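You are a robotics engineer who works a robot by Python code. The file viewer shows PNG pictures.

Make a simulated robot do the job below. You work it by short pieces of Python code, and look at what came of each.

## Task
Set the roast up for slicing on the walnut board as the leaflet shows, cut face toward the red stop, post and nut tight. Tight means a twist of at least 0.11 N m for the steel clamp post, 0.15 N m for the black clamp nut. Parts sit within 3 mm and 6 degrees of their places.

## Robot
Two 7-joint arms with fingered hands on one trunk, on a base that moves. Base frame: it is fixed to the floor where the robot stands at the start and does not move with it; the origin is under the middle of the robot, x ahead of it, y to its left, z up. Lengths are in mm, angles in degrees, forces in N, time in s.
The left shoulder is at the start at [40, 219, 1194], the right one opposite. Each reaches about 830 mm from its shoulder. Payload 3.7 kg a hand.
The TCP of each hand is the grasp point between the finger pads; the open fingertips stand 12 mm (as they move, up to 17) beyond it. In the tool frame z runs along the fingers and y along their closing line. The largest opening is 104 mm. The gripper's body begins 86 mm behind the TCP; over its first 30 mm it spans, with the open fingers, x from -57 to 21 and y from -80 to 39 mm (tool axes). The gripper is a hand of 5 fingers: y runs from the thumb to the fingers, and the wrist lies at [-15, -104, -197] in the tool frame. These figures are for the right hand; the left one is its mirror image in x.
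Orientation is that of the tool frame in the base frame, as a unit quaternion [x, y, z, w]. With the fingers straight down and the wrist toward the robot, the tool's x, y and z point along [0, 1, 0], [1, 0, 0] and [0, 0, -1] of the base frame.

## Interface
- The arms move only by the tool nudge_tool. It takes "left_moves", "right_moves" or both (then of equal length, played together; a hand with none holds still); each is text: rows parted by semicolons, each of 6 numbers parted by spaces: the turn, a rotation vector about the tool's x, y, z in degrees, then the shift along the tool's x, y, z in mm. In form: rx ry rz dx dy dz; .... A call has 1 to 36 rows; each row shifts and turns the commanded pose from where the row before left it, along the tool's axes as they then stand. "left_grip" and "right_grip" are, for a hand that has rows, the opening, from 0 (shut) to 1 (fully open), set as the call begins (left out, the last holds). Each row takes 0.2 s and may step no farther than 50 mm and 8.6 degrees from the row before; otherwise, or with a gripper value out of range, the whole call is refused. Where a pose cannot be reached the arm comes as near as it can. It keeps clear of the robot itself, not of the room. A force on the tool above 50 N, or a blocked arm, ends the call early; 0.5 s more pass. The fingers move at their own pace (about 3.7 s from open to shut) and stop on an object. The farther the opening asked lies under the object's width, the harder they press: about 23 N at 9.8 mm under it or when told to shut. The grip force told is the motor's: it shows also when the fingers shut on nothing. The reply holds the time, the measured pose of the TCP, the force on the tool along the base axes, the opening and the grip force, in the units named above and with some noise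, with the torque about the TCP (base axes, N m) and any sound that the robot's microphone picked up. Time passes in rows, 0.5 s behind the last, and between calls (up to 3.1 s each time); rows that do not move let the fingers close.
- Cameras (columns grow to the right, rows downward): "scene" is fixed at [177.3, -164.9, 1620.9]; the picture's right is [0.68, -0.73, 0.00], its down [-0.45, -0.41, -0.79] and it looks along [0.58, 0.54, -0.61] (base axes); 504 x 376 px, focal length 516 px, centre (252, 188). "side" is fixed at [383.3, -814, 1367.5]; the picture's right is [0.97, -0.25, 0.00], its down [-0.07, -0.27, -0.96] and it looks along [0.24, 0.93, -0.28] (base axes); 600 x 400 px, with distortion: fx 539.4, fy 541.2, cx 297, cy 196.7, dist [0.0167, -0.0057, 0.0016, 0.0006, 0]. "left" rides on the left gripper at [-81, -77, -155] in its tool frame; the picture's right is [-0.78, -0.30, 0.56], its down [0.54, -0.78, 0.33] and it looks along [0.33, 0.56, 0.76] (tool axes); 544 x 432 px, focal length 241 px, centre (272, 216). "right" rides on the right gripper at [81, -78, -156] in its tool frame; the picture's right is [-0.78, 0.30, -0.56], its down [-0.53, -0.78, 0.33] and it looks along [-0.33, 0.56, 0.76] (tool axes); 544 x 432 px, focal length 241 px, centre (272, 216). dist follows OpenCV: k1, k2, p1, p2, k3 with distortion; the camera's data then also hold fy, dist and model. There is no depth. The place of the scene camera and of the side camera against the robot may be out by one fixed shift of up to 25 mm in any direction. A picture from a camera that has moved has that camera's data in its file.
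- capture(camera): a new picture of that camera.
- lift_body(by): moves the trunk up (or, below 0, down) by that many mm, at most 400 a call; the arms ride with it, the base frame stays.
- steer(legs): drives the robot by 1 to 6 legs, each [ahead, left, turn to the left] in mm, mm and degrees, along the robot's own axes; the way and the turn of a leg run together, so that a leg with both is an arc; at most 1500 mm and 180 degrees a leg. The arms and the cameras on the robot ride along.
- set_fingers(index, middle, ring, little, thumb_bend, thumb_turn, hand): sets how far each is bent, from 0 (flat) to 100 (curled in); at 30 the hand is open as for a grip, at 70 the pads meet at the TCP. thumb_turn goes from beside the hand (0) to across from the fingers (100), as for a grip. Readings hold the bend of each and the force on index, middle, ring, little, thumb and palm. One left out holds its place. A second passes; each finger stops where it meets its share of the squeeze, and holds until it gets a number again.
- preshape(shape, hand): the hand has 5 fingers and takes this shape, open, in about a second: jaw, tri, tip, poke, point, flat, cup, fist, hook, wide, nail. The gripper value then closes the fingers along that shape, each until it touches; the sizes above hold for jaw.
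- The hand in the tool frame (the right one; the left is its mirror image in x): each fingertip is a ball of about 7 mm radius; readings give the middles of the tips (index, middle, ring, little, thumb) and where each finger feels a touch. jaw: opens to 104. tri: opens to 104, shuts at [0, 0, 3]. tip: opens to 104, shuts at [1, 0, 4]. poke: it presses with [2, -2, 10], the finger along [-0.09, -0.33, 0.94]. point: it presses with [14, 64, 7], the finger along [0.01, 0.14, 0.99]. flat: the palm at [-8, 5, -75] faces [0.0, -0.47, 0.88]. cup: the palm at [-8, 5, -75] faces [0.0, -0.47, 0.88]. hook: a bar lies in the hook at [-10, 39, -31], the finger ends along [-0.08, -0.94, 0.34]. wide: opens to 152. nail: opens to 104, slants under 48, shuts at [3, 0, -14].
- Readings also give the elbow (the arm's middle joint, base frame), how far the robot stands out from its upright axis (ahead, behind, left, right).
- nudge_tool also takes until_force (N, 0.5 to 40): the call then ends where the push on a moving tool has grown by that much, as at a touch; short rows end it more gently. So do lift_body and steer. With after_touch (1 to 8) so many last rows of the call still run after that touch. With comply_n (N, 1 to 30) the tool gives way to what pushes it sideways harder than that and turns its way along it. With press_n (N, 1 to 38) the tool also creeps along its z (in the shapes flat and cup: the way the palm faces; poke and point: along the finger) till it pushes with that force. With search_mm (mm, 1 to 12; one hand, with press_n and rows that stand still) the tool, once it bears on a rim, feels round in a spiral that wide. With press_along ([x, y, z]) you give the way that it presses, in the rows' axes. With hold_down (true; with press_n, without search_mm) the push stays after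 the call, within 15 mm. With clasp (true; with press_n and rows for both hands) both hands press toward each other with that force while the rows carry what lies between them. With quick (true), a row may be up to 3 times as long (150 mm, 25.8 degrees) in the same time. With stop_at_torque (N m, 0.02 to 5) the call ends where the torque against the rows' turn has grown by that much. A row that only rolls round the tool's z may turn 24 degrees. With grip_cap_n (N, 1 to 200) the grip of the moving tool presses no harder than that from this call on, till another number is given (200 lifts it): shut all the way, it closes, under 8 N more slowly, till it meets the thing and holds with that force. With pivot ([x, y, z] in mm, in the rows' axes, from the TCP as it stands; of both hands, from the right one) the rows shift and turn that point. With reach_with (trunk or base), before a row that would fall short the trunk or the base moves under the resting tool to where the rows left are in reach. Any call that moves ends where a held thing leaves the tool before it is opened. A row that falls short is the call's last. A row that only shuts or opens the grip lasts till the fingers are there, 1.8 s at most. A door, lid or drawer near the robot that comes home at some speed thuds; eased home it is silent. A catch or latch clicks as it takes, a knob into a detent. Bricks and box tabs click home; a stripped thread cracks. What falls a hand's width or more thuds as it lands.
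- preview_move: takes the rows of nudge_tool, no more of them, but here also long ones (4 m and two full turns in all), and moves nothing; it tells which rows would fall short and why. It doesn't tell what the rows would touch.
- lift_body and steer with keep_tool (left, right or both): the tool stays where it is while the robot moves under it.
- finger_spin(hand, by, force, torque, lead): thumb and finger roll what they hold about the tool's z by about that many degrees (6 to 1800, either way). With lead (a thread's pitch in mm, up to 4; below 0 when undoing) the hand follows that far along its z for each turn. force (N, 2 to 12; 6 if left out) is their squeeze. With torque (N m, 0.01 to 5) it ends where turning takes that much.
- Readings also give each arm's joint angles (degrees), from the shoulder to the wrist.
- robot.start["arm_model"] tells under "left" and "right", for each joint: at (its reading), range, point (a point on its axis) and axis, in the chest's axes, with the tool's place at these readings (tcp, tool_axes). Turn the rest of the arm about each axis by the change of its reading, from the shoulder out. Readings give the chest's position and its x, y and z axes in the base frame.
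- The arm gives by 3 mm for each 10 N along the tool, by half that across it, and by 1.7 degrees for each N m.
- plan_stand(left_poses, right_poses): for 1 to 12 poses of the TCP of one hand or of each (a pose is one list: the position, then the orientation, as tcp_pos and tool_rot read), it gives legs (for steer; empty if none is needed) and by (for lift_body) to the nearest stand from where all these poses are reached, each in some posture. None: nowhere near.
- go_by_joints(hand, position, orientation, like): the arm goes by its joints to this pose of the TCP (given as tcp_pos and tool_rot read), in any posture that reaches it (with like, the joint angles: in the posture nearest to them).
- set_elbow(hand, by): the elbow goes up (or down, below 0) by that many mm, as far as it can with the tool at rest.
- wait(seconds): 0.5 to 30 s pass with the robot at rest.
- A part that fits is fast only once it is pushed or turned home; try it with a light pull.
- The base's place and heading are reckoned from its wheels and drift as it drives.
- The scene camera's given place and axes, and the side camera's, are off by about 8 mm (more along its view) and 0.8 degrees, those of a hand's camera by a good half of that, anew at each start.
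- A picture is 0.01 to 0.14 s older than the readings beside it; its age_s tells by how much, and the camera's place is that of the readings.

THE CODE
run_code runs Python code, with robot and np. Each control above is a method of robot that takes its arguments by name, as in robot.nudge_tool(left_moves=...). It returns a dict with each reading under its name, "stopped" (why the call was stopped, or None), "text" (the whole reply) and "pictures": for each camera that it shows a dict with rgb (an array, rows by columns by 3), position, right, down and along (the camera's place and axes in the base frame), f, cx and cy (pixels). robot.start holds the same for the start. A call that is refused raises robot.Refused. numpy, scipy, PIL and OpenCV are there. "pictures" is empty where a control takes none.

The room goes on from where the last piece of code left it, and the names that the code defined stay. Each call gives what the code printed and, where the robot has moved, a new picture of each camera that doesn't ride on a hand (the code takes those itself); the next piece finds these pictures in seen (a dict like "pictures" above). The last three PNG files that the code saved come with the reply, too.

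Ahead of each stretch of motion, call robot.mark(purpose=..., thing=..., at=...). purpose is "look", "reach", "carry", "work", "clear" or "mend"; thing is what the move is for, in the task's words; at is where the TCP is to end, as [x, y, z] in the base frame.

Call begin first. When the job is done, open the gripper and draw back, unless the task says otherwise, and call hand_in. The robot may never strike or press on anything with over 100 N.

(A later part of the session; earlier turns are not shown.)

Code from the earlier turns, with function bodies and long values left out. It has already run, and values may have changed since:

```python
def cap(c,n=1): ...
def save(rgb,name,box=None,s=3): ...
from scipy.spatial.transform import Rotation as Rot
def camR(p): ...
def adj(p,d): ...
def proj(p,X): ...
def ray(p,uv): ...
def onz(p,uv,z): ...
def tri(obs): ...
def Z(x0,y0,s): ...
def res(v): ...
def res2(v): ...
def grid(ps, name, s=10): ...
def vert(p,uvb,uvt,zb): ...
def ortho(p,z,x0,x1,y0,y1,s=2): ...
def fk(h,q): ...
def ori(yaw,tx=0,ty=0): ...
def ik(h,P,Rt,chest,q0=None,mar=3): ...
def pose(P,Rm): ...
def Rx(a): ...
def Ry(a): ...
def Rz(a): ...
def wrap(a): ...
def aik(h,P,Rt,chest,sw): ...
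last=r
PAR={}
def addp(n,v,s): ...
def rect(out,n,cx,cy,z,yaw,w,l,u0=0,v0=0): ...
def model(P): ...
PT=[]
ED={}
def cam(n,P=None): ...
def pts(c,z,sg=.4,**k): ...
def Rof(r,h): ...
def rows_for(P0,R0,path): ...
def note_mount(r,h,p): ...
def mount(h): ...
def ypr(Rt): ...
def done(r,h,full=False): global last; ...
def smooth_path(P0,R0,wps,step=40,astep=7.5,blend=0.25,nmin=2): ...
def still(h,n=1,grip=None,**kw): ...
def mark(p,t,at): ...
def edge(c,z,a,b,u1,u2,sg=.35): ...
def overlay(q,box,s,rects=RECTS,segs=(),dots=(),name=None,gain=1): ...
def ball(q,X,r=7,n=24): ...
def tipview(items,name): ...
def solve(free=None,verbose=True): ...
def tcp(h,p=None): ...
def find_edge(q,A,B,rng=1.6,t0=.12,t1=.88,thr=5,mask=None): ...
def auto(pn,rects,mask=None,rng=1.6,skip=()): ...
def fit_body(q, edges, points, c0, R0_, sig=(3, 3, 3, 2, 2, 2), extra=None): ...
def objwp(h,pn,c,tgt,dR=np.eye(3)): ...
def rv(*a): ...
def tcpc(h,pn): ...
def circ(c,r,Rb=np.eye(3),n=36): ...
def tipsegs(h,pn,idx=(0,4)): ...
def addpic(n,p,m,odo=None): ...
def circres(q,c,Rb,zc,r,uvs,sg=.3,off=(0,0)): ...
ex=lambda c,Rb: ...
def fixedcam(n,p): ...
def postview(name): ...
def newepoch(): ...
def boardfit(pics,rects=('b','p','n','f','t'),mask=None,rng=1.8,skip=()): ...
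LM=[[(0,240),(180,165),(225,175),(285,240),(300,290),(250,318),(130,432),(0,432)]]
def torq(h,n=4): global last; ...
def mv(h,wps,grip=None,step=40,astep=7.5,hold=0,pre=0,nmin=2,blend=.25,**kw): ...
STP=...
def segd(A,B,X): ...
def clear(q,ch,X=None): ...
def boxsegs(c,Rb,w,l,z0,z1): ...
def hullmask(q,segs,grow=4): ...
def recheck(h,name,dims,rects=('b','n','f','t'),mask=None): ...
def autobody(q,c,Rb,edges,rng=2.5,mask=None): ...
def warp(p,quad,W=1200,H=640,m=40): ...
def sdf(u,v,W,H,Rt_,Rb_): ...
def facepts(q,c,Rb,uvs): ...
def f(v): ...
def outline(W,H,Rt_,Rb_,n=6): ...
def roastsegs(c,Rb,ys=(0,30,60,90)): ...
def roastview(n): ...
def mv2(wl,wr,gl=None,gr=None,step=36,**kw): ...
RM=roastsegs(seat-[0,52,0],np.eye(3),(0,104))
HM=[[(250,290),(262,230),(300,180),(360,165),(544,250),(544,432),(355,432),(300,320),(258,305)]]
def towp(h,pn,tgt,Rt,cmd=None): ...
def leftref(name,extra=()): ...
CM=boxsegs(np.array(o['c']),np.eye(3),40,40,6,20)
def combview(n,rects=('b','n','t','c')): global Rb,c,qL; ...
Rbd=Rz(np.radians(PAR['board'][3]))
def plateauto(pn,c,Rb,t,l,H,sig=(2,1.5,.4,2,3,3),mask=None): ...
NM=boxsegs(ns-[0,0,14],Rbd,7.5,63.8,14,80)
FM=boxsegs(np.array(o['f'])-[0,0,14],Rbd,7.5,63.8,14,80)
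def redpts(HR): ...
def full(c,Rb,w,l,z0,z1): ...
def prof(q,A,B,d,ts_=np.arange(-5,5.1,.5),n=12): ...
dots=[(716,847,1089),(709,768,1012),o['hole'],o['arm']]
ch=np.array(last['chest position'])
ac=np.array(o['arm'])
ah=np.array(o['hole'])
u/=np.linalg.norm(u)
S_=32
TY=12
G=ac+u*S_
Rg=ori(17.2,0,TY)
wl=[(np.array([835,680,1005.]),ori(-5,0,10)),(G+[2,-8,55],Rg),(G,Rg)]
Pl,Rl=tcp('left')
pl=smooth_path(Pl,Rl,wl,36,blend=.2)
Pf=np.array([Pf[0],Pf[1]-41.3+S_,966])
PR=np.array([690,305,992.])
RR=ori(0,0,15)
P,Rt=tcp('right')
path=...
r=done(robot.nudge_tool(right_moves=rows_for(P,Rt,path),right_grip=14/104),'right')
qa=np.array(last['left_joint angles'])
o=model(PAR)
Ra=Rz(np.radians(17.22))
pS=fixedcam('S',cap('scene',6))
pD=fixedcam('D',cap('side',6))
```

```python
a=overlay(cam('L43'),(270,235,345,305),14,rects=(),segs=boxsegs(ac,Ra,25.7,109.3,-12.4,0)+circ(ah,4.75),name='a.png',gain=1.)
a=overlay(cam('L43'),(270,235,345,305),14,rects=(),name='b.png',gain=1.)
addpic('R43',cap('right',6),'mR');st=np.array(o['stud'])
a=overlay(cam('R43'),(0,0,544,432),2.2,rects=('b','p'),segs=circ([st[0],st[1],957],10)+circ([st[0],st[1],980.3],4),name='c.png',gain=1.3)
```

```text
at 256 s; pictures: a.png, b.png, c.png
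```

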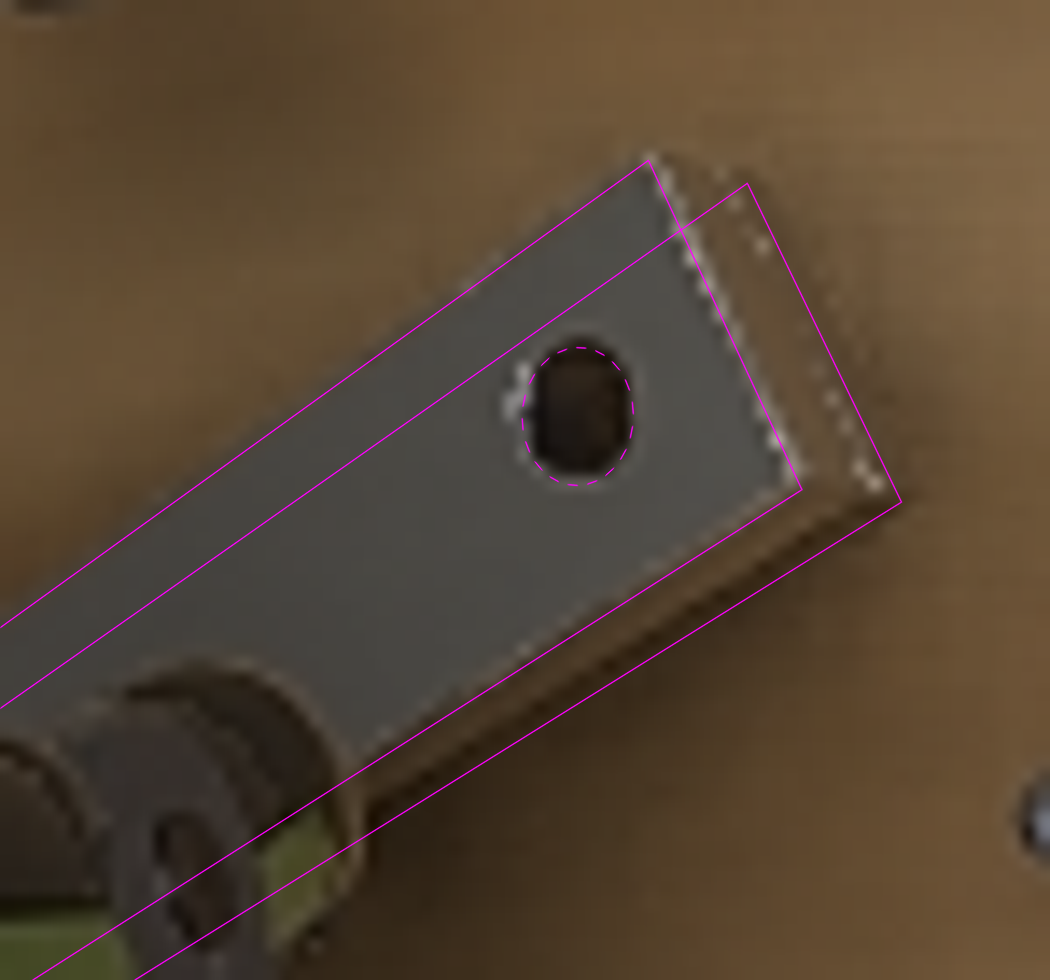

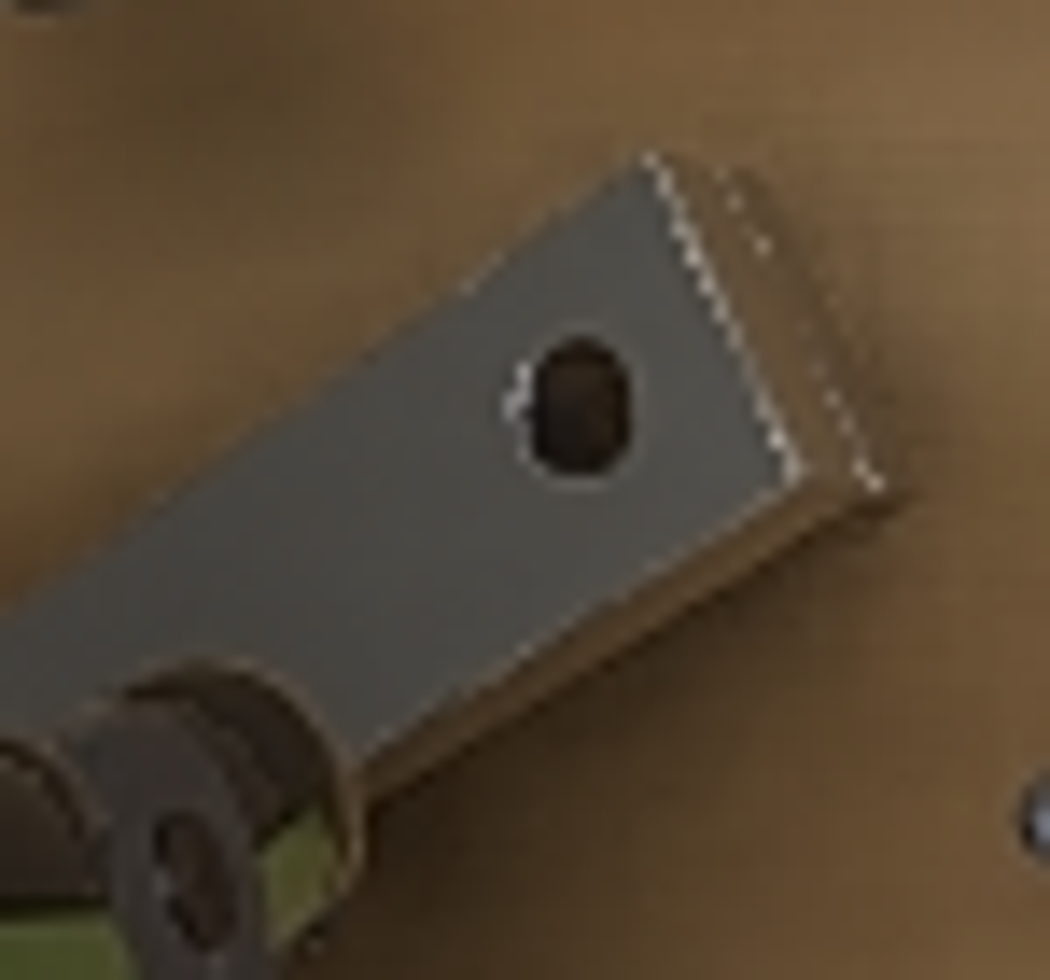

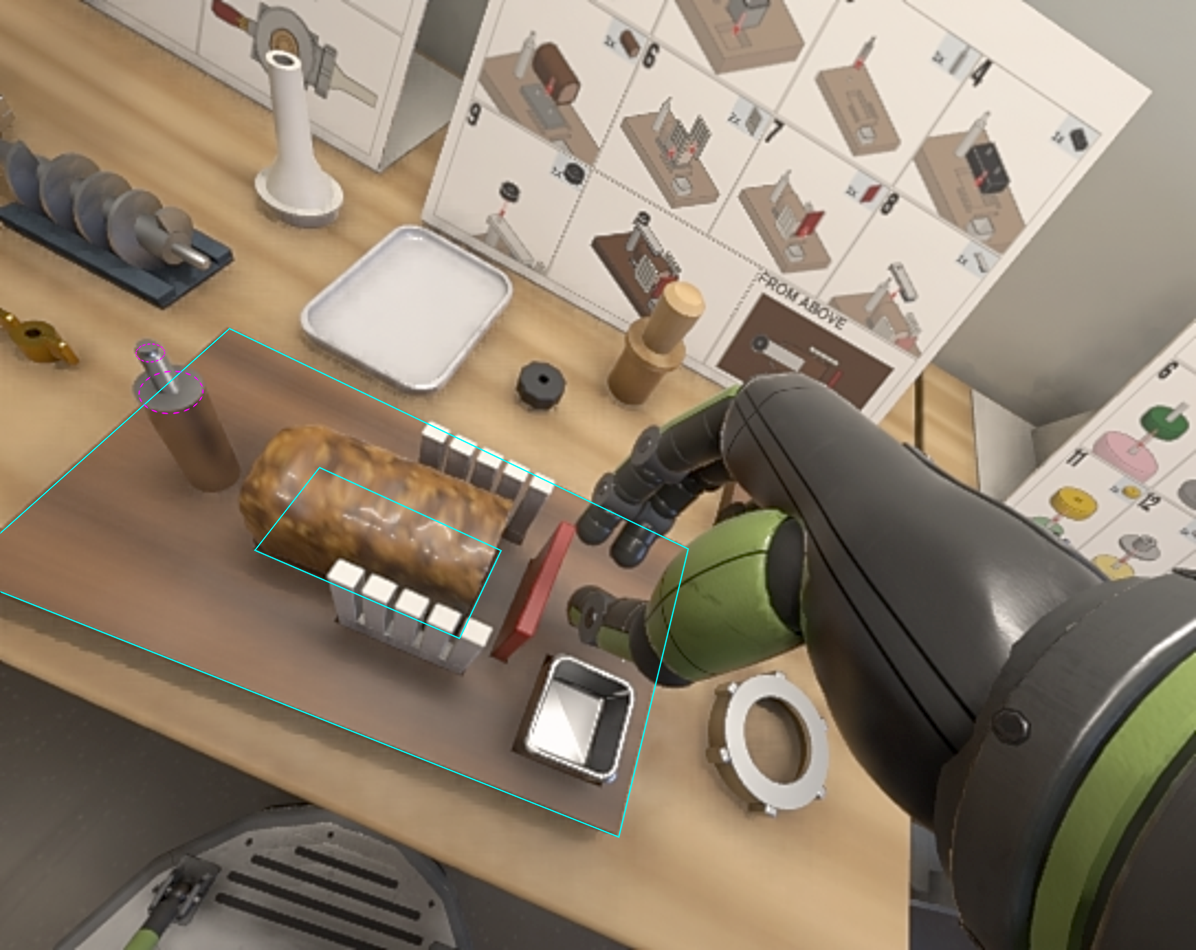

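```python
yh=Rg[:,1];G2=G+yh*1.6;G2[2]=873.0
w1=towp('left','L43',G2+[0,0,9],Rg,cmd=wl[1][0])
mv('left',[w1],step=16)
qa=np.array(last['left_joint angles']);print(clear(qa,np.array(last['chest position'])))
P,Rt=tcp('left')
r=done(robot.nudge_tool(left_moves=rows_for(P,Rt,[(P+[0,0,-k],Rt) for k in (3,5.5,7.5,9)]),until_force=2),'left')
qa=np.array(last['left_joint angles']);print(clear(qa,np.array(last['chest position'])))
addpic('L44',cap('left',6),'mL');print(tcpc('left','L44')[0],G2)
a=overlay(cam('L44'),(230,190,340,310),9,rects=(),segs=boxsegs(ac,Ra,25.7,109.3,-9.5,0)+circ(ah,4.75),name='a.png',gain=1.5)
pS=fixedcam('S',cap('scene',6))
a=overlay(pS,(60,50,200,200),7,rects=(),name='b.png',gain=1.5)
```

```text
t 256.8 stopped: None | tcp [852.15 768.73 882.28] yaw,tx,ty [17.61 -0.17 12.02]
   tcp_pos: [852.4, 768.0, 882.0] | contact_force: [0.4, -0.3, -0.2] | torque: [0.06, -0.01, 0.01] | grip_width: 42.2 | grasp_force: 0.1 | bend: [54.0, 54.0, 95.0, 96.0, 54.0, 100.0] | finger forces: [0.0, 0.0, 0.0, 0.0, 0.0, 0.0] | fingertips: [[-8.6, 28.1, 3.4], [8.7, 28.1, 4.3], [24.8, -7.4, -55.0], [36.3, -8.4, -62.3], [-0.4, -28.7, 3.5]] | joint angles: [81.0, 63.2, -98.4, 90.0, 46.0, -59.0, 57.9] | elbow: [501.2, 824.6, 1165.0] | left joints allow a turn about the tool's z of: [100.0, -120.0] | chest position: [305.5, 329.8, 1191.6]
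(array([202.55, 117.45,  66.39,  69.33]), array([ 502.26,  821.18, 1165.15]))
t 258.5 stopped: stopped in row 4 (left hand): the force on the tool changed by as much as was asked; the commanded pose now lies on the row's line, as far along as the tool got | tcp [853.97 768.94 874.77] yaw,tx,ty [17.57 -0.24 12.04]
   tcp_pos: [853.1, 769.0, 873.9] | contact_force: [0.1, -0.4, 0.0] | torque: [-0.05, 0.0, 0.0] | grip_width: 42.0 | grasp_force: 0.1 | bend: [54.0, 54.0, 95.0, 96.0, 54.0, 100.0] | finger forces: [0.3, 0.1, 0.0, 0.0, 0.0, 0.0] | fingertips: [[-8.6, 28.1, 3.4], [8.7, 28.1, 4.3], [24.8, -7.4, -55.0], [36.3, -8.4, -62.3], [0.3, -27.1, 3.6]] | touch: [[-12.7, 28.7, 11.8], -, -, -, -] | joint angles: [80.0, 62.8, -98.4, 89.2, 45.3, -58.1, 58.4] | elbow: [501.3, 822.0, 1158.9] | left joints allow a turn about the tool's z of: [100.0, -110.0] | chest position: [305.5, 329.8, 1191.6] | stopped in row 4 (left hand): the force on the tool changed by as much as was asked; the commanded pose now lies on the row's line, as far along as the tool got
(array([200.26, 114.86,  60.41,  67.48]), array([ 503.63,  820.05, 1162.05]))
[853.97 768.94 874.77] [853.2  768.75 873.  ]
at 259 s; pictures: scene, side, a.png, b.png
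```

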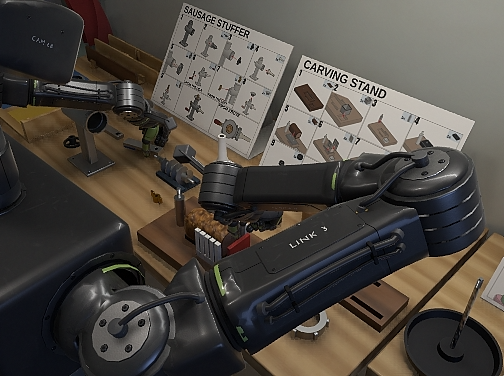

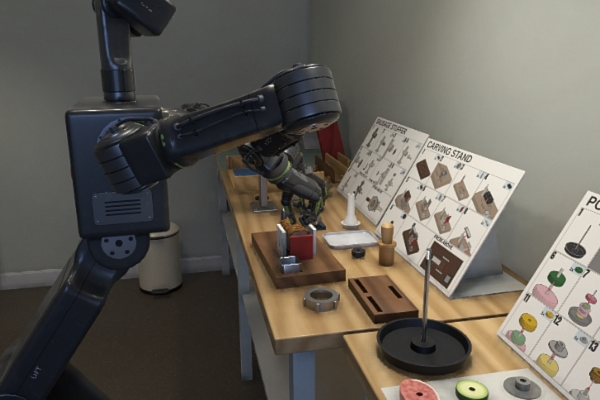

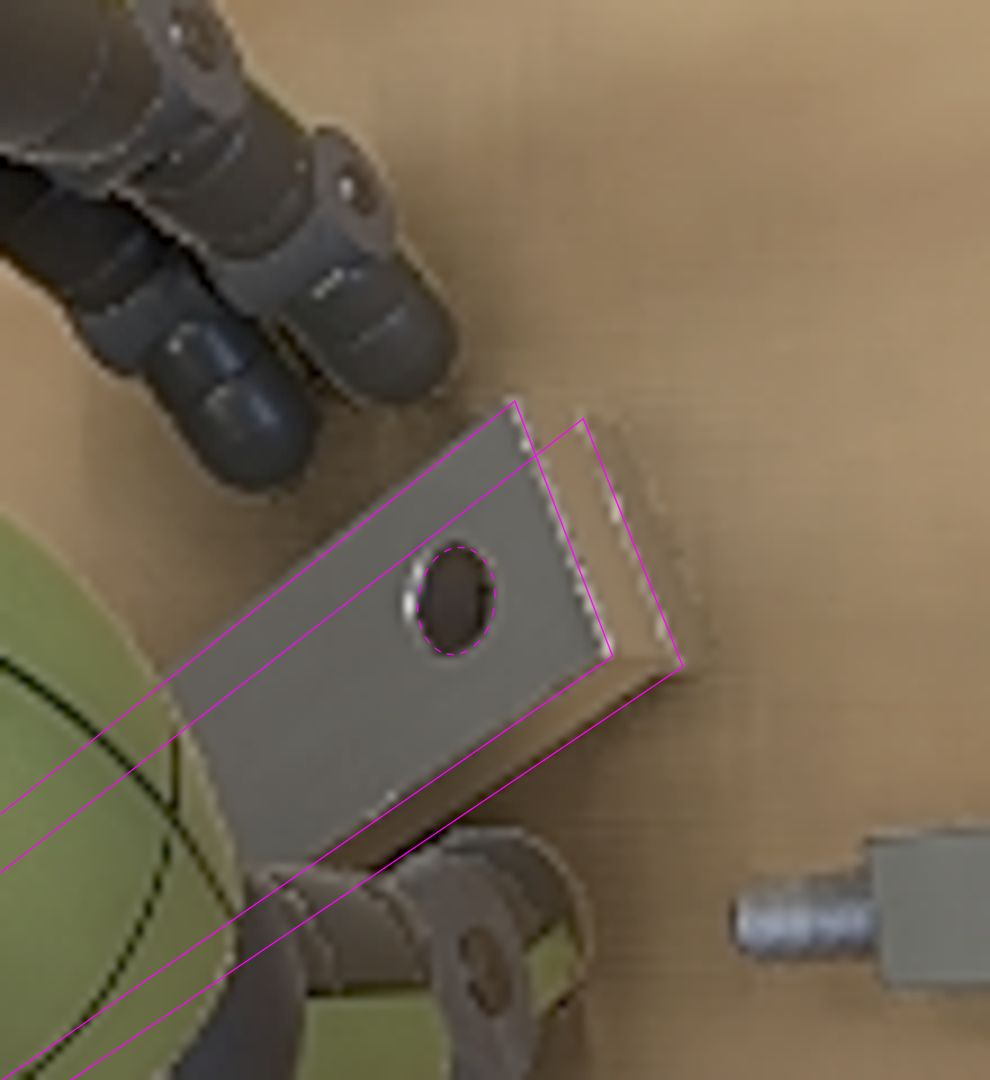

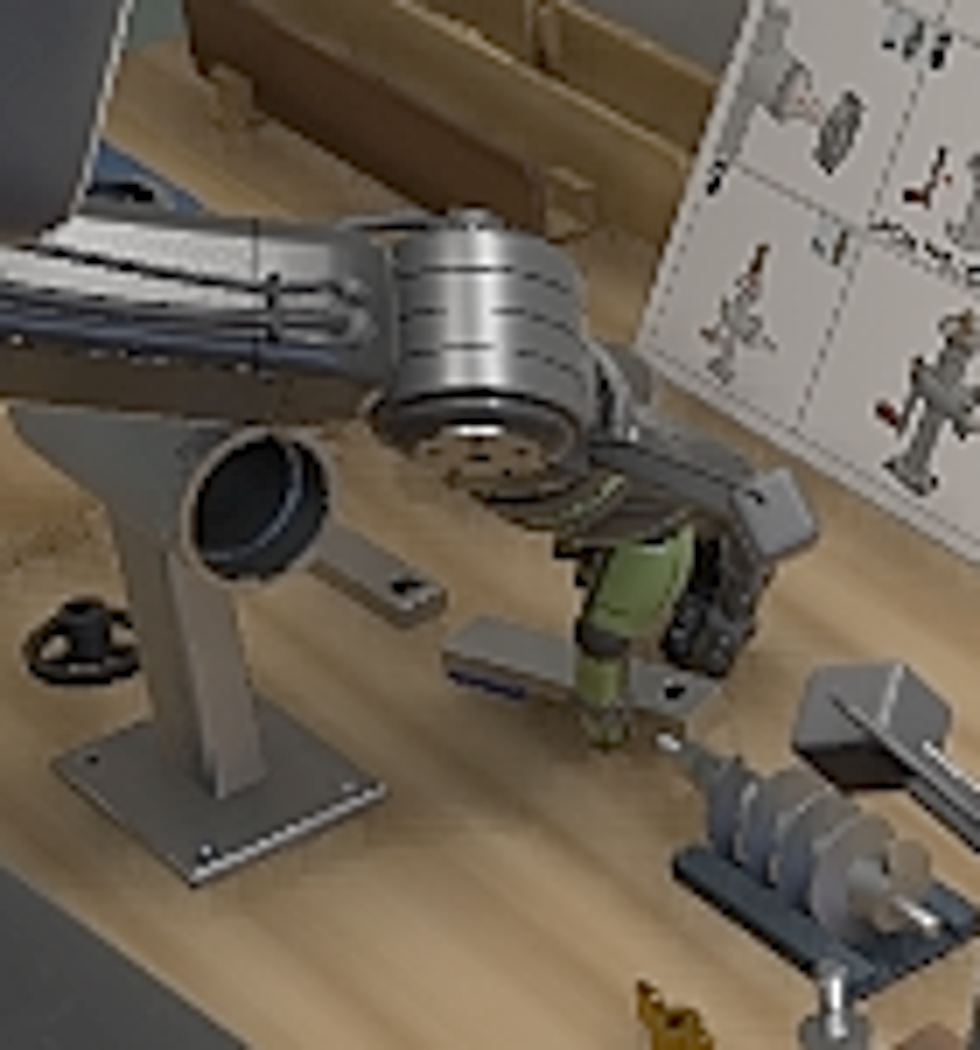

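```python
P,Rt=tcp('left');pv=np.array([-12.7,28.7,11.8]);W=P+Rt@pv
path=[]
for k in (1,2,3):
    Rk=Rz(np.radians(-.35*k/3))@Rt@Rot.from_euler('y',-5*k/3,degrees=True).as_matrix();path.append((W-Rk@pv-yh*.25*k+[0,0,.05*k],Rk))
q,m=min(aik('left',path[-1][0],path[-1][1],ch,100),key=lambda x:x[0][5]);print(clear(q,ch))
r=done(robot.nudge_tool(left_moves=rows_for(P,Rt,path+[path[-1]]*4),left_grip=0,grip_cap_n=16),'left')
addpic('L45',cap('left',6),'mL');print(tcpc('left','L45')[0])
a=overlay(cam('L45'),(230,190,340,310),9,rects=(),segs=boxsegs(ac,Ra,25.7,109.3,-8.5,0)+circ(ah,4.75),name='a.png',gain=1.5)
pS=fixedcam('S',cap('scene',6))
a=overlay(pS,(110,115,180,175),14,rects=(),name='b.png',gain=1.5)
```

```text
(array([208.98, 119.42,  49.43,  53.19]), array([ 493.41,  826.91, 1161.71]))
t 260.4 stopped: None | tcp [852.24 770.39 873.98] yaw,tx,ty [17.62 -0.46  7.28]
   tcp_pos: [852.7, 769.7, 873.3] | contact_force: [0.3, -0.4, -0.1] | mean force: [0.56, 0.08, 0.64] | torque: [-0.06, -0.03, 0.01] | grip_width: 21.1 | grasp_force: 16.1 | bend: [63.0, 63.0, 99.0, 100.0, 60.0, 100.0] | finger forces: [7.7, 7.2, 0.0, 0.0, 14.3, 0.1] | fingertips: [[-7.4, 15.5, 3.7], [8.5, 15.8, 4.2], [25.4, -6.6, -62.4], [36.2, -7.1, -67.9], [-0.3, -19.3, 2.5]] | touch: [[-9.0, 11.6, 4.0], [8.0, 13.0, 3.4], -, -, [-0.2, -14.1, 2.4]] | joint angles: [79.0, 65.0, -97.2, 89.1, 48.2, -53.4, 57.8] | elbow: [487.4, 826.9, 1161.5] | left joints allow a turn about the tool's z of: [100.0, -120.0] | chest position: [305.4, 329.8, 1191.6]
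[852.24 770.39 873.98]
at 260 s; pictures: scene, side, a.png, b.png
```

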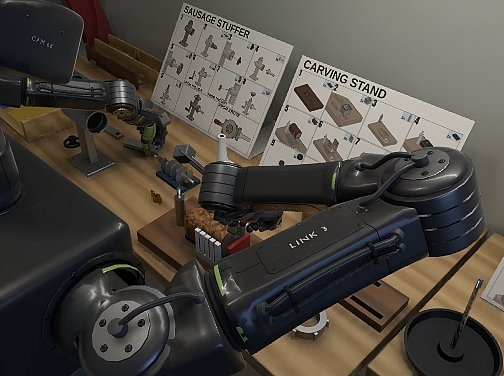

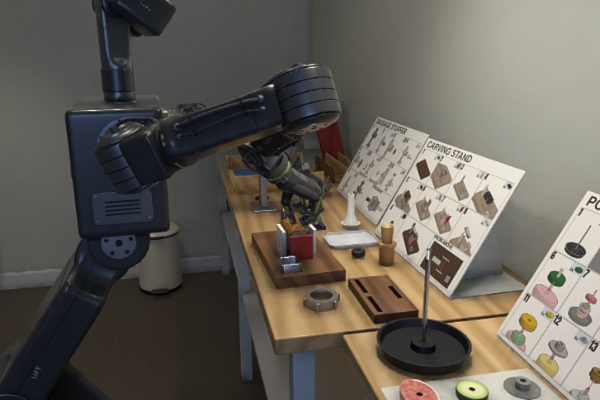

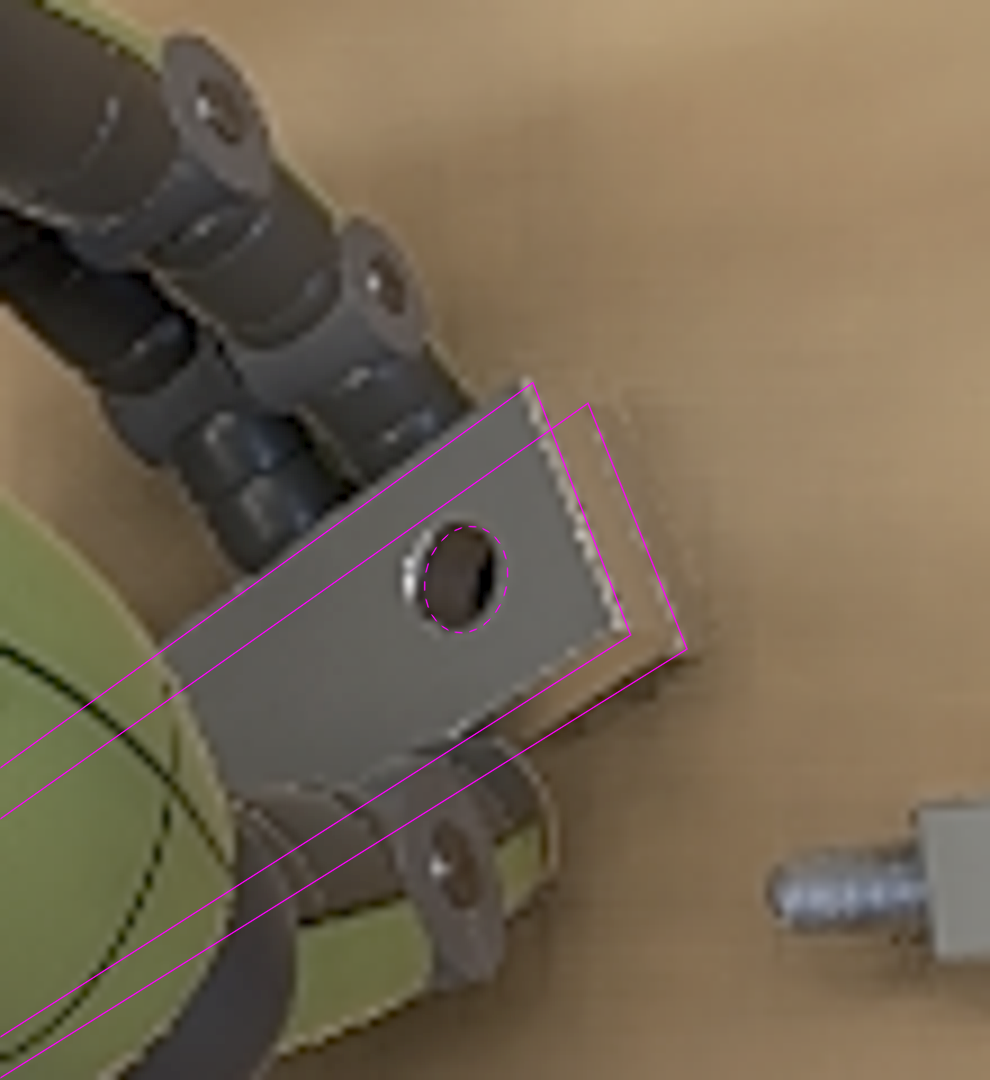

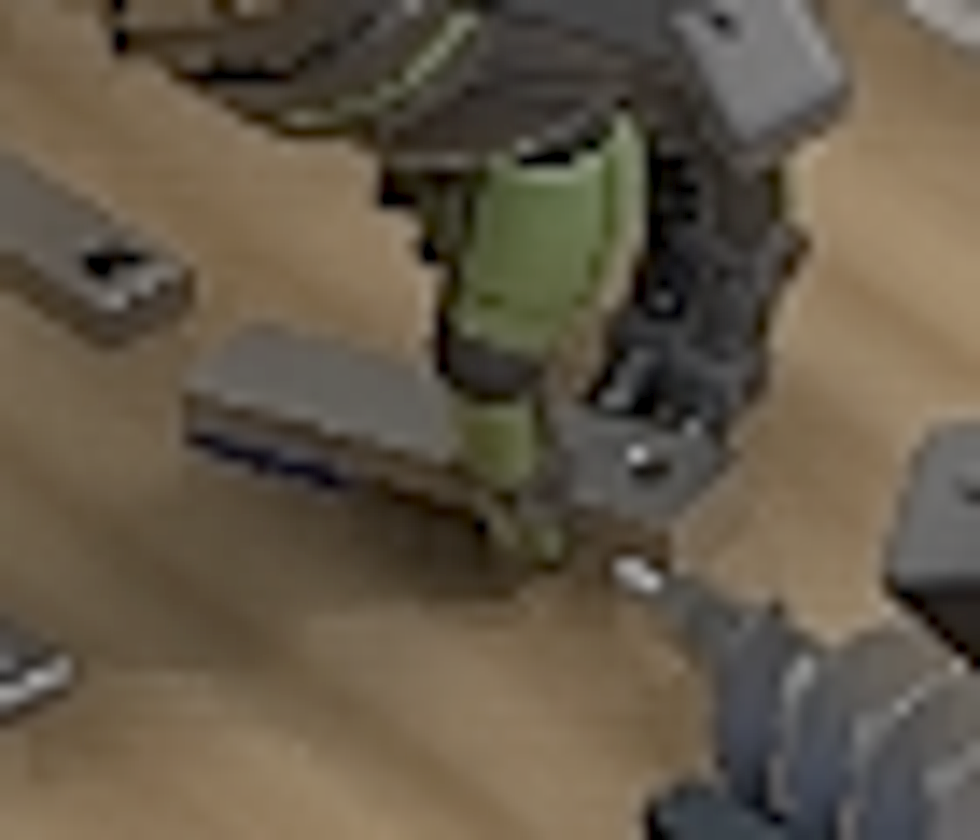

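```python
z=Z(230,190,9);hw=12.85;le=13.35
def armauto(q,c,Rb,sig,extra=None,p=[]):
    ed=[((hw,-le+2,0),(hw,36,0)),((-hw,-le+1,0),(-hw,8,0))]
    c0,R0_=c,Rb
    for it in range(2):
        E=autobody(q,c,Rb,ed,2 if it==0 else 1.2);c,Rb=fit_body(q,E,p,c0,R0_,sig,extra)
    return c,Rb
apts=[((hw,-le,0),z(526,381)),((-hw,-le,0),z(622,627)),((-hw,-le,-8.5),z(682,650)),((0,0,0),z(457,576))]
c1,Rb1=armauto(cam('L45'),ah,Ra,(2,2,.4,.7,1,2),p=apts)
Pc,Rc_=tcpc('left','L45');inh=(Rc_.T@(c1-Pc),Rc_.T@Rb1);print(inh)
RA=Rbd@Rz(np.pi);Rfin=RA@inh[1].T;Pfin=np.array([st[0],st[1],966])-Rfin@inh[0];print(Pfin,ypr(Rfin))
mark('carry','clamp arm',Pfin)
P,Rt=tcp('left')
r=done(robot.nudge_tool(left_moves=rows_for(P,Rt,[(P+[0,0,3],Rt),(P+[0,0,9],Rt),(P+[.5,-1,18],Rt),(P+[1,-3,28],Rt)])),'left')
addpic('L46',cap('left',6),'mL');Pc,Rc_=tcpc('left','L46');c=Pc+Rc_@inh[0];Rb=Rc_@inh[1]
def armsegs(c,Rb): return full(c+Rb@[0,41.3,0],Rb,25.7,109.3,-8.5,0)+circ(c,4.75,Rb)
a=overlay(cam('L46'),(230,190,340,310),9,rects=(),segs=armsegs(c,Rb),name='a.png',gain=1.5)
pS=fixedcam('S',cap('scene',6))
a=overlay(pS,(110,105,180,165),14,rects=(),dots=[c,c+Rb@[-hw,96,0],c+Rb@[hw,96,0]],name='b.png',gain=1.5)
```

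```text
fit [854.87 759.94 872.9 ] rot [ 0.28  0.28 17.17] sd [0.18 0.32 0.39 0.63 0.74 0.56] res [ 0.75  0.17  0.58 -0.15 -0.21 -0.64 -0.14  0.95 -1.17 -1.32  0.87 -0.19  0.23  0.25  0.25  0.33  0.32 -0.02]
fit [854.87 759.94 872.9 ] rot [ 0.28  0.29 17.19] sd [0.18 0.32 0.39 0.63 0.74 0.55] res [ 0.81  0.13  0.62 -0.16 -0.23 -0.65 -0.15  0.93 -1.17 -1.34  0.87 -0.2   0.23  0.25  0.26  0.33  0.33 -0.02]
(array([-10.8 ,  -0.65,  -0.29]), array([[-0.01,  0.99,  0.12],
       [ 1.  ,  0.01,  0.01],
       [ 0.01,  0.12, -0.99]]))
[696.81 473.06 967.03] [-179.68   -0.7     6.96]
t 261.6 stopped: None | tcp [853.2  767.65 902.81] yaw,tx,ty [17.53 -0.44  7.13]
   tcp_pos: [852.7, 767.4, 901.9] | contact_force: [0.0, -0.4, -0.6] | torque: [-0.04, -0.03, 0.0] | grip_width: 20.0 | grasp_force: 15.7 | bend: [63.0, 63.0, 100.0, 100.0, 60.0, 100.0] | finger forces: [7.3, 6.8, 0.1, 0.0, 14.2, 0.0] | fingertips: [[-9.9, 15.9, 3.5], [8.5, 15.8, 4.2], [25.3, -4.7, -65.0], [37.1, -5.1, -71.2], [-0.3, -19.3, 2.5]] | touch: [[-8.9, 11.1, 3.5], [7.9, 12.2, 4.2], -, -, [0.4, -13.3, 2.9]] | joint angles: [81.6, 66.0, -95.5, 91.1, 50.5, -57.0, 55.4] | elbow: [488.0, 828.6, 1166.5] | left joints allow a turn about the tool's z of: [100.0, -120.0] | chest position: [305.4, 329.8, 1191.6]
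at 262 s; pictures: scene, side, a.png, b.png
```

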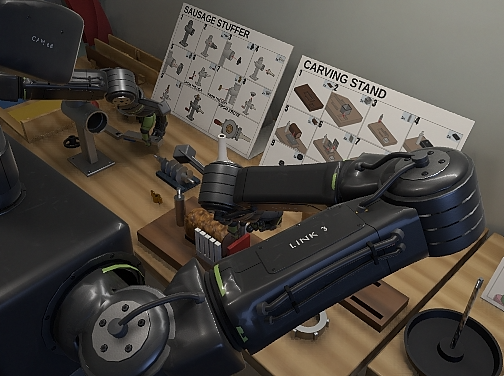

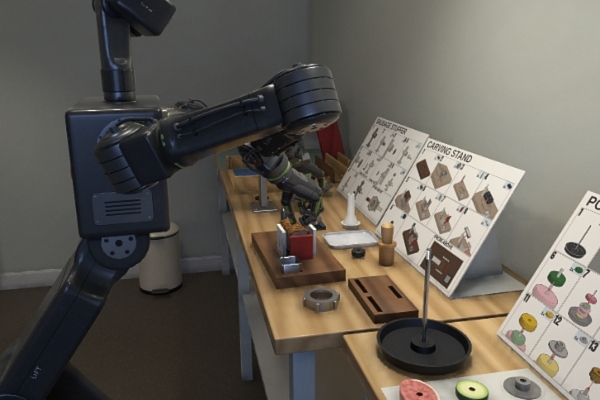

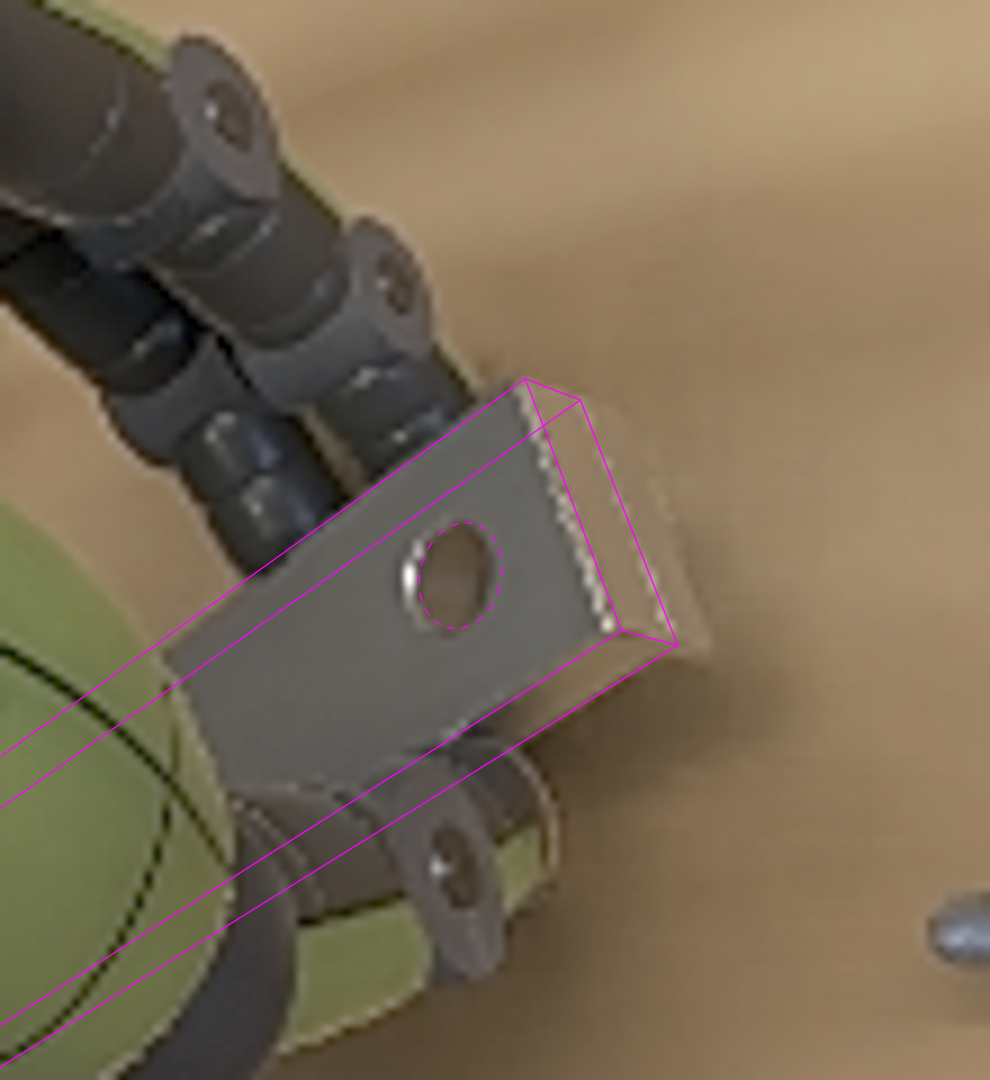

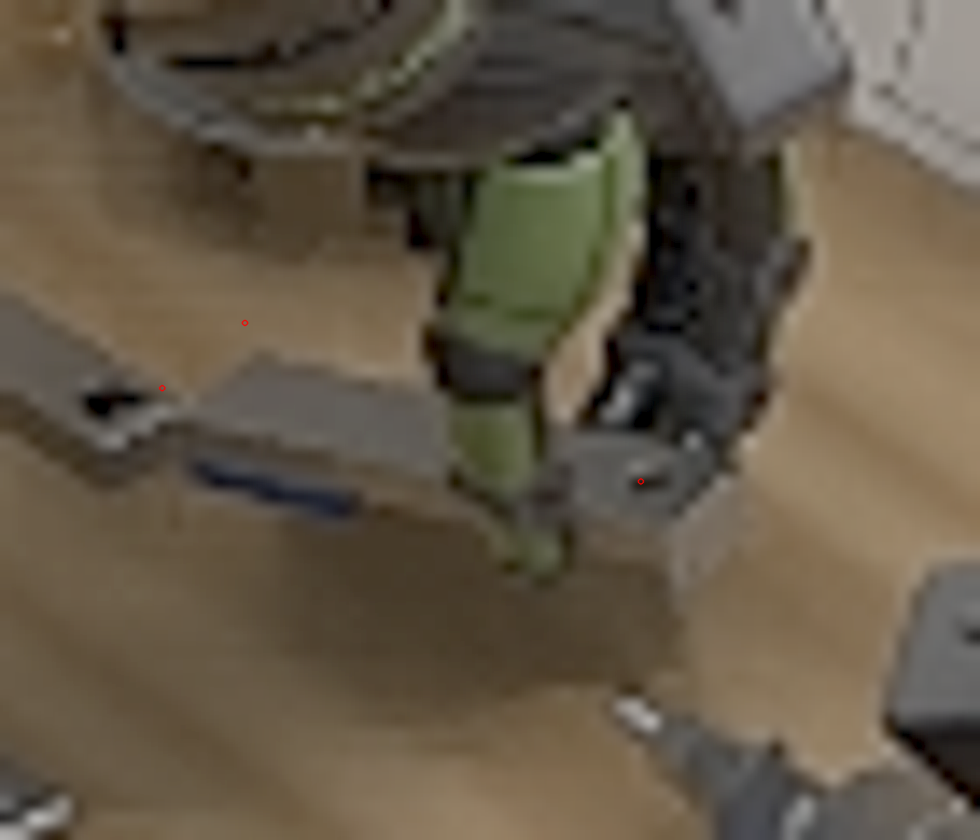

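```python
Rh=Rfin@Rot.from_euler('y',4.5,degrees=True).as_matrix();Ph=Pfin+[0,0,35]
wl=[(np.array([842,725,975.]),ori(5,0,10)),(np.array([795,625,1015.]),ori(-70,0,11)),(np.array([722,505,1018.]),ori(-160,0,11.5)),(Ph,Rh)]
P,Rt=tcp('left');pl=smooth_path(P,Rt,wl,30,7.5,.2,2);print(len(pl))
print(np.min([clear(min(aik('left',p,R_,ch,88),key=lambda x:x[0][5])[0],ch)[0] for p,R_ in pl],0))
t=robot.preview_move(left_moves=rows_for(P,Rt,pl))['text'];print(t)
if t.startswith('every row'):
    r=done(robot.nudge_tool(left_moves=rows_for(P,Rt,pl),grip_cap_n=21),'left')
    addpic('L47',cap('left',6),'mL');addpic('R47',cap('right',6),'mR');Pc,Rc_=tcpc('left','L47');c=Pc+Rc_@inh[0];Rb=Rc_@inh[1]
    PS=circ([st[0],st[1],957],10)+circ([st[0],st[1],980.3],4)+circ([st[0],st[1],888],10)
    a=overlay(cam('L47'),(230,190,360,310),8,rects=(),segs=armsegs(c,Rb)+PS,name='a.png',gain=1.5)
    a=overlay(cam('R47'),(10,100,190,240),6,rects=('b',),segs=armsegs(c,Rb)+PS,name='b.png',gain=1.2)
    a=overlay(cam('L47'),(0,0,544,432),2,rects=('b',),name='c.png',gain=1.3)
```

```text
29
[168.88 126.82  75.01  71.33]
every row is in reach
left fingertips at the last pose, as now bent (base frame): [[680.0, 481.0, 996.0], [680.0, 464.0, 1000.0], [702.0, 461.0, 1070.0], [702.0, 451.0, 1079.0], [715.0, 472.0, 998.0]]
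t 268.1 stopped: None | tcp [ 694.65  473.51 1002.73] yaw,tx,ty [-179.96   -1.16   11.48]
   tcp_pos: [695.7, 473.6, 1002.1] | contact_force: [-0.2, -0.3, -0.5] | torque: [0.05, 0.0, 0.0] | grip_width: 18.2 | grasp_force: 21.2 | bend: [63.0, 63.0, 100.0, 100.0, 61.0, 100.0] | finger forces: [9.9, 10.3, 0.0, 0.1, 20.4, 0.0] | fingertips: [[-9.9, 15.9, 3.5], [9.0, 16.5, 3.6], [24.9, -3.9, -65.0], [37.1, -5.1, -71.2], [-0.3, -19.3, 2.5]] | touch: [[-8.9, 10.5, 4.4], [8.9, 10.8, 4.1], -, -, [-0.1, -15.3, 2.9]] | joint angles: [87.9, 36.1, -85.5, 89.5, 126.0, -106.5, -123.8] | elbow: [609.5, 717.5, 1181.3] | left joints allow a turn about the tool's z of: [60.0, -270.0] | chest position: [304.5, 330.7, 1189.6]
at 268 s; pictures: scene, side, a.png, b.png, c.png
```

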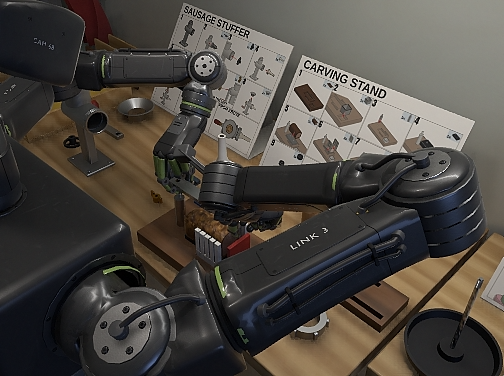

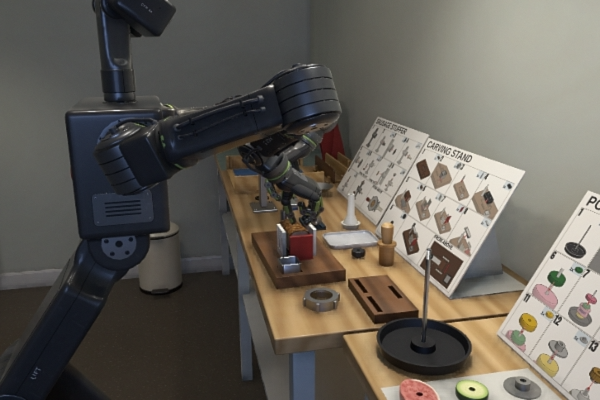

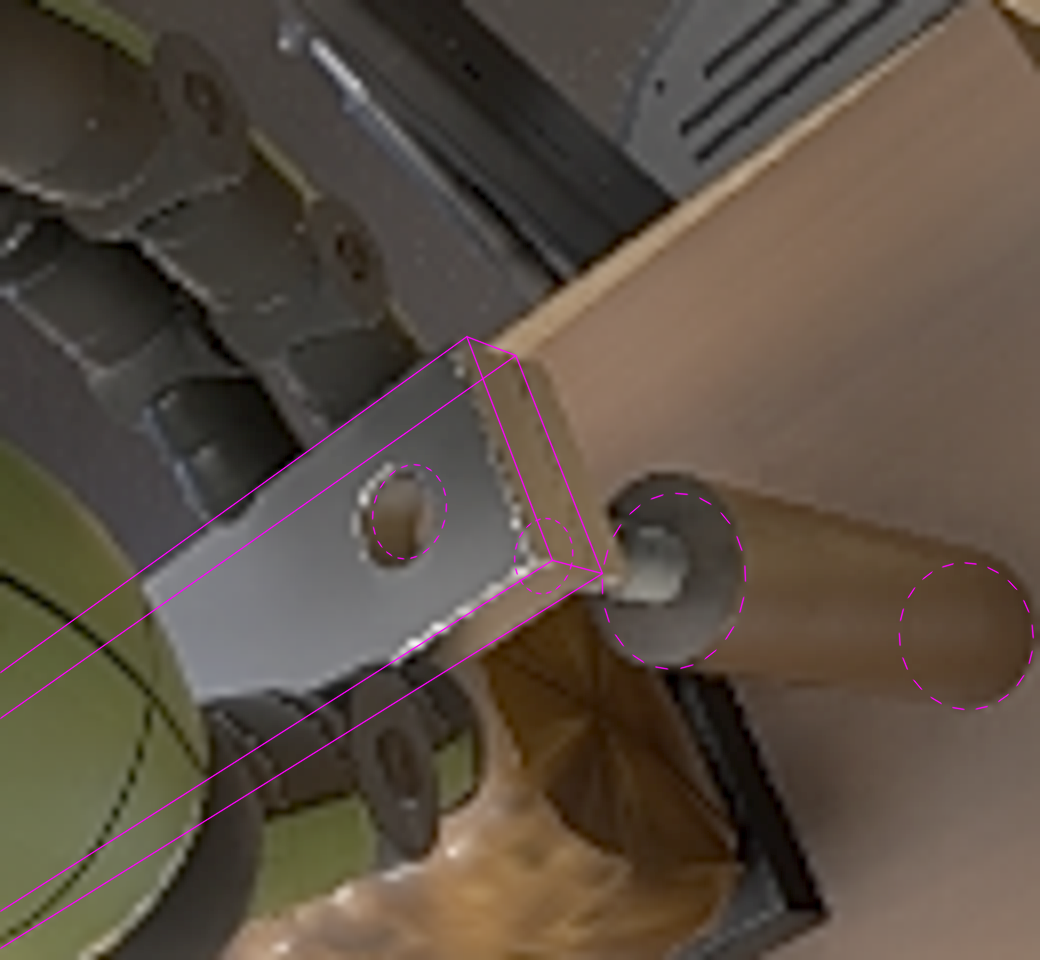

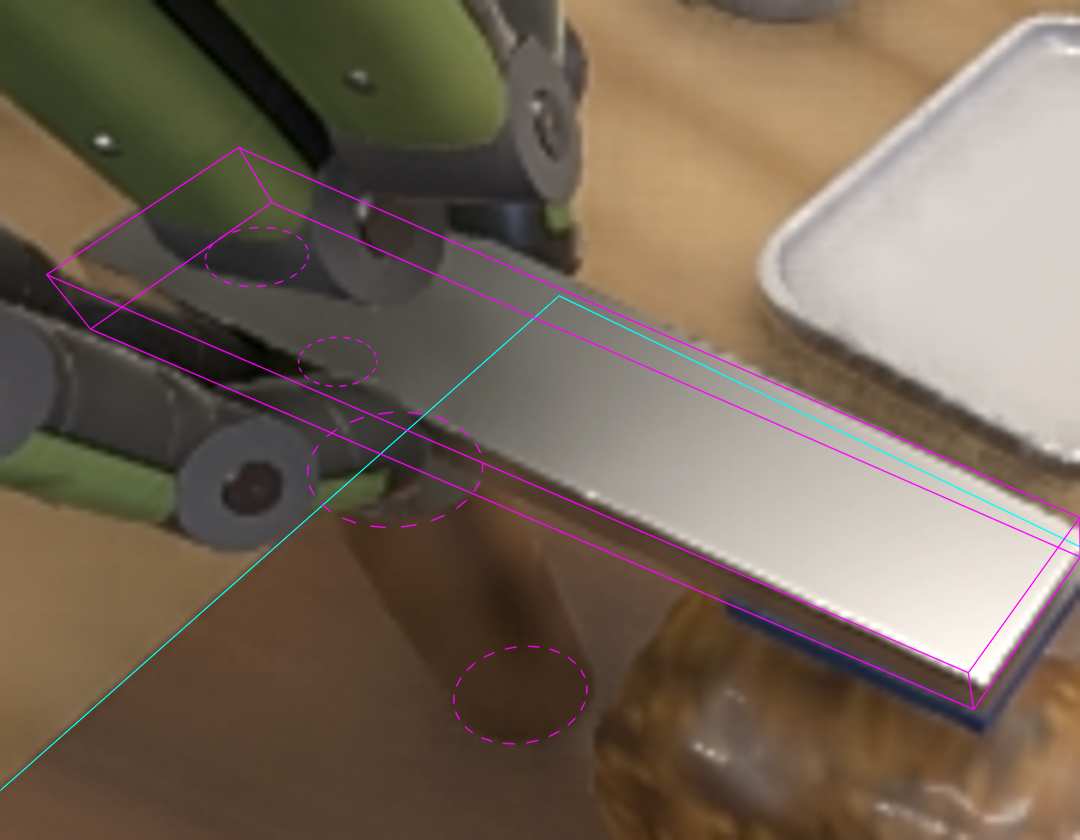

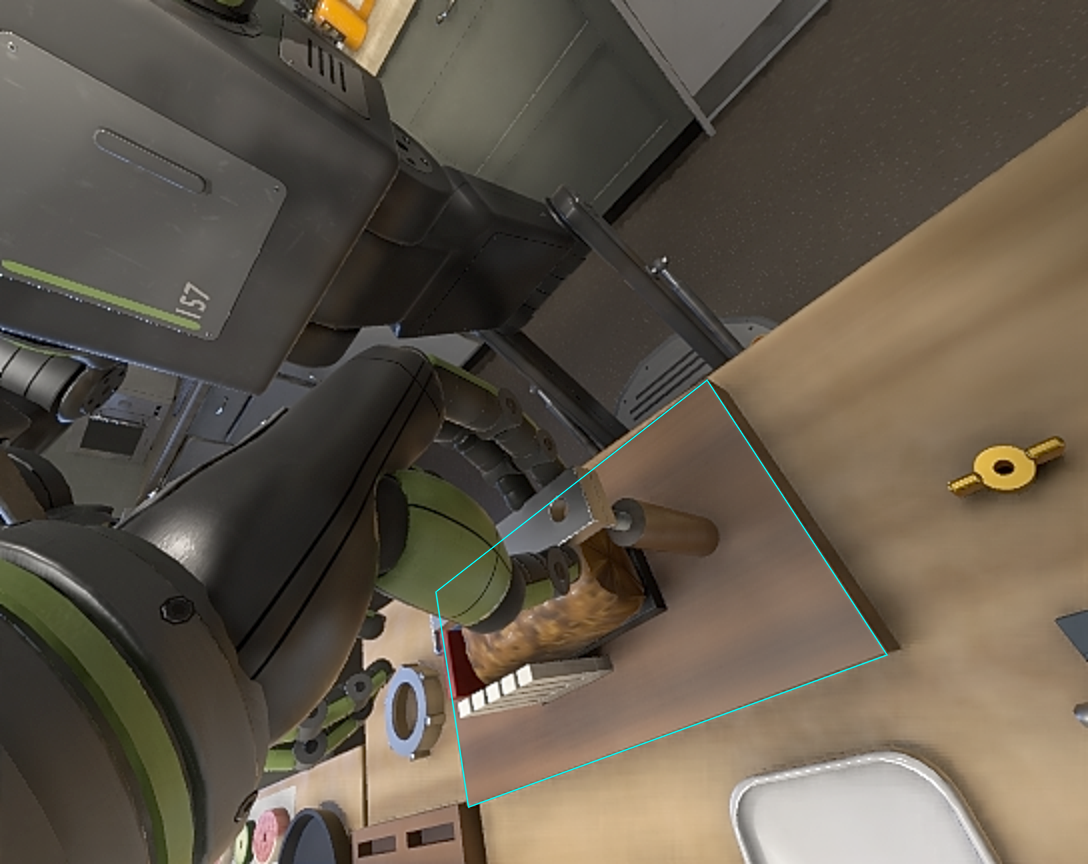

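```python
AS=boxsegs(c+Rb@[0,41.3,0],Rb,50,125,-14,25)
PT.clear();ED.clear()
for it in range(2):
    auto('L47',('b',),LM+[hullmask(cam('L47'),m,2) for m in (AS,RM,FM,CM)],2.2);solve(free=['eL47'],verbose=False)
PT.clear();ED.clear()
for it in range(2):
    auto('R43',('b',),HM+[hullmask(cam('R43'),m,2) for m in (PS,RM,FM,NM,CM)],2.2);solve(free=['eR43'],verbose=False)
PT.clear();ED.clear()
for it in range(2):
    auto('R47',('b',),HM+[hullmask(cam('R47'),m,2) for m in (AS,PS,RM,FM,NM,CM)],2.2);solve(free=['eR47'],verbose=False)
print(PAR['eL47'],PAR['eR43'],PAR['eR47'])
a=overlay(cam('L47'),(265,225,365,290),12,rects=(),segs=PS,name='a.png',gain=1.5)
a=overlay(cam('R43'),(50,148,120,228),13,rects=('b',),segs=PS,name='b.png',gain=1.2)
a=overlay(cam('R47'),(90,150,210,240),9,rects=(),name='c.png',gain=1.2)
```

```text
L47 ['bNLFL', 'bFLFR', 'bFRNR', 'bNRNL']
cost 3.063262797579563 14 []
L47 ['bNLFL', 'bFLFR', 'bFRNR', 'bNRNL']
cost 20.195931522537798 14 []
R43 ['bNLFL', 'bFLFR', 'bFRNR', 'bNRNL']
cost 2.483639461402969 14 []
R43 ['bNLFL', 'bFLFR', 'bFRNR', 'bNRNL']
cost 2.468015379726878 14 []
R47 ['bNLFL', 'bFLFR', 'bFRNR', 'bNRNL']
cost 4.085425160753091 14 []
R47 ['bNLFL', 'bFLFR', 'bFRNR', 'bNRNL']
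cost 4.134338319026831 14 []
[ 1.45  1.72  0.48 -0.13  0.05  0.13] [ 0.61  0.83  1.36 -0.03  0.1  -0.04] [ 0.15 -0.13  0.17 -0.15  0.03  0.05]
at 268 s; pictures: a.png, b.png, c.png
```

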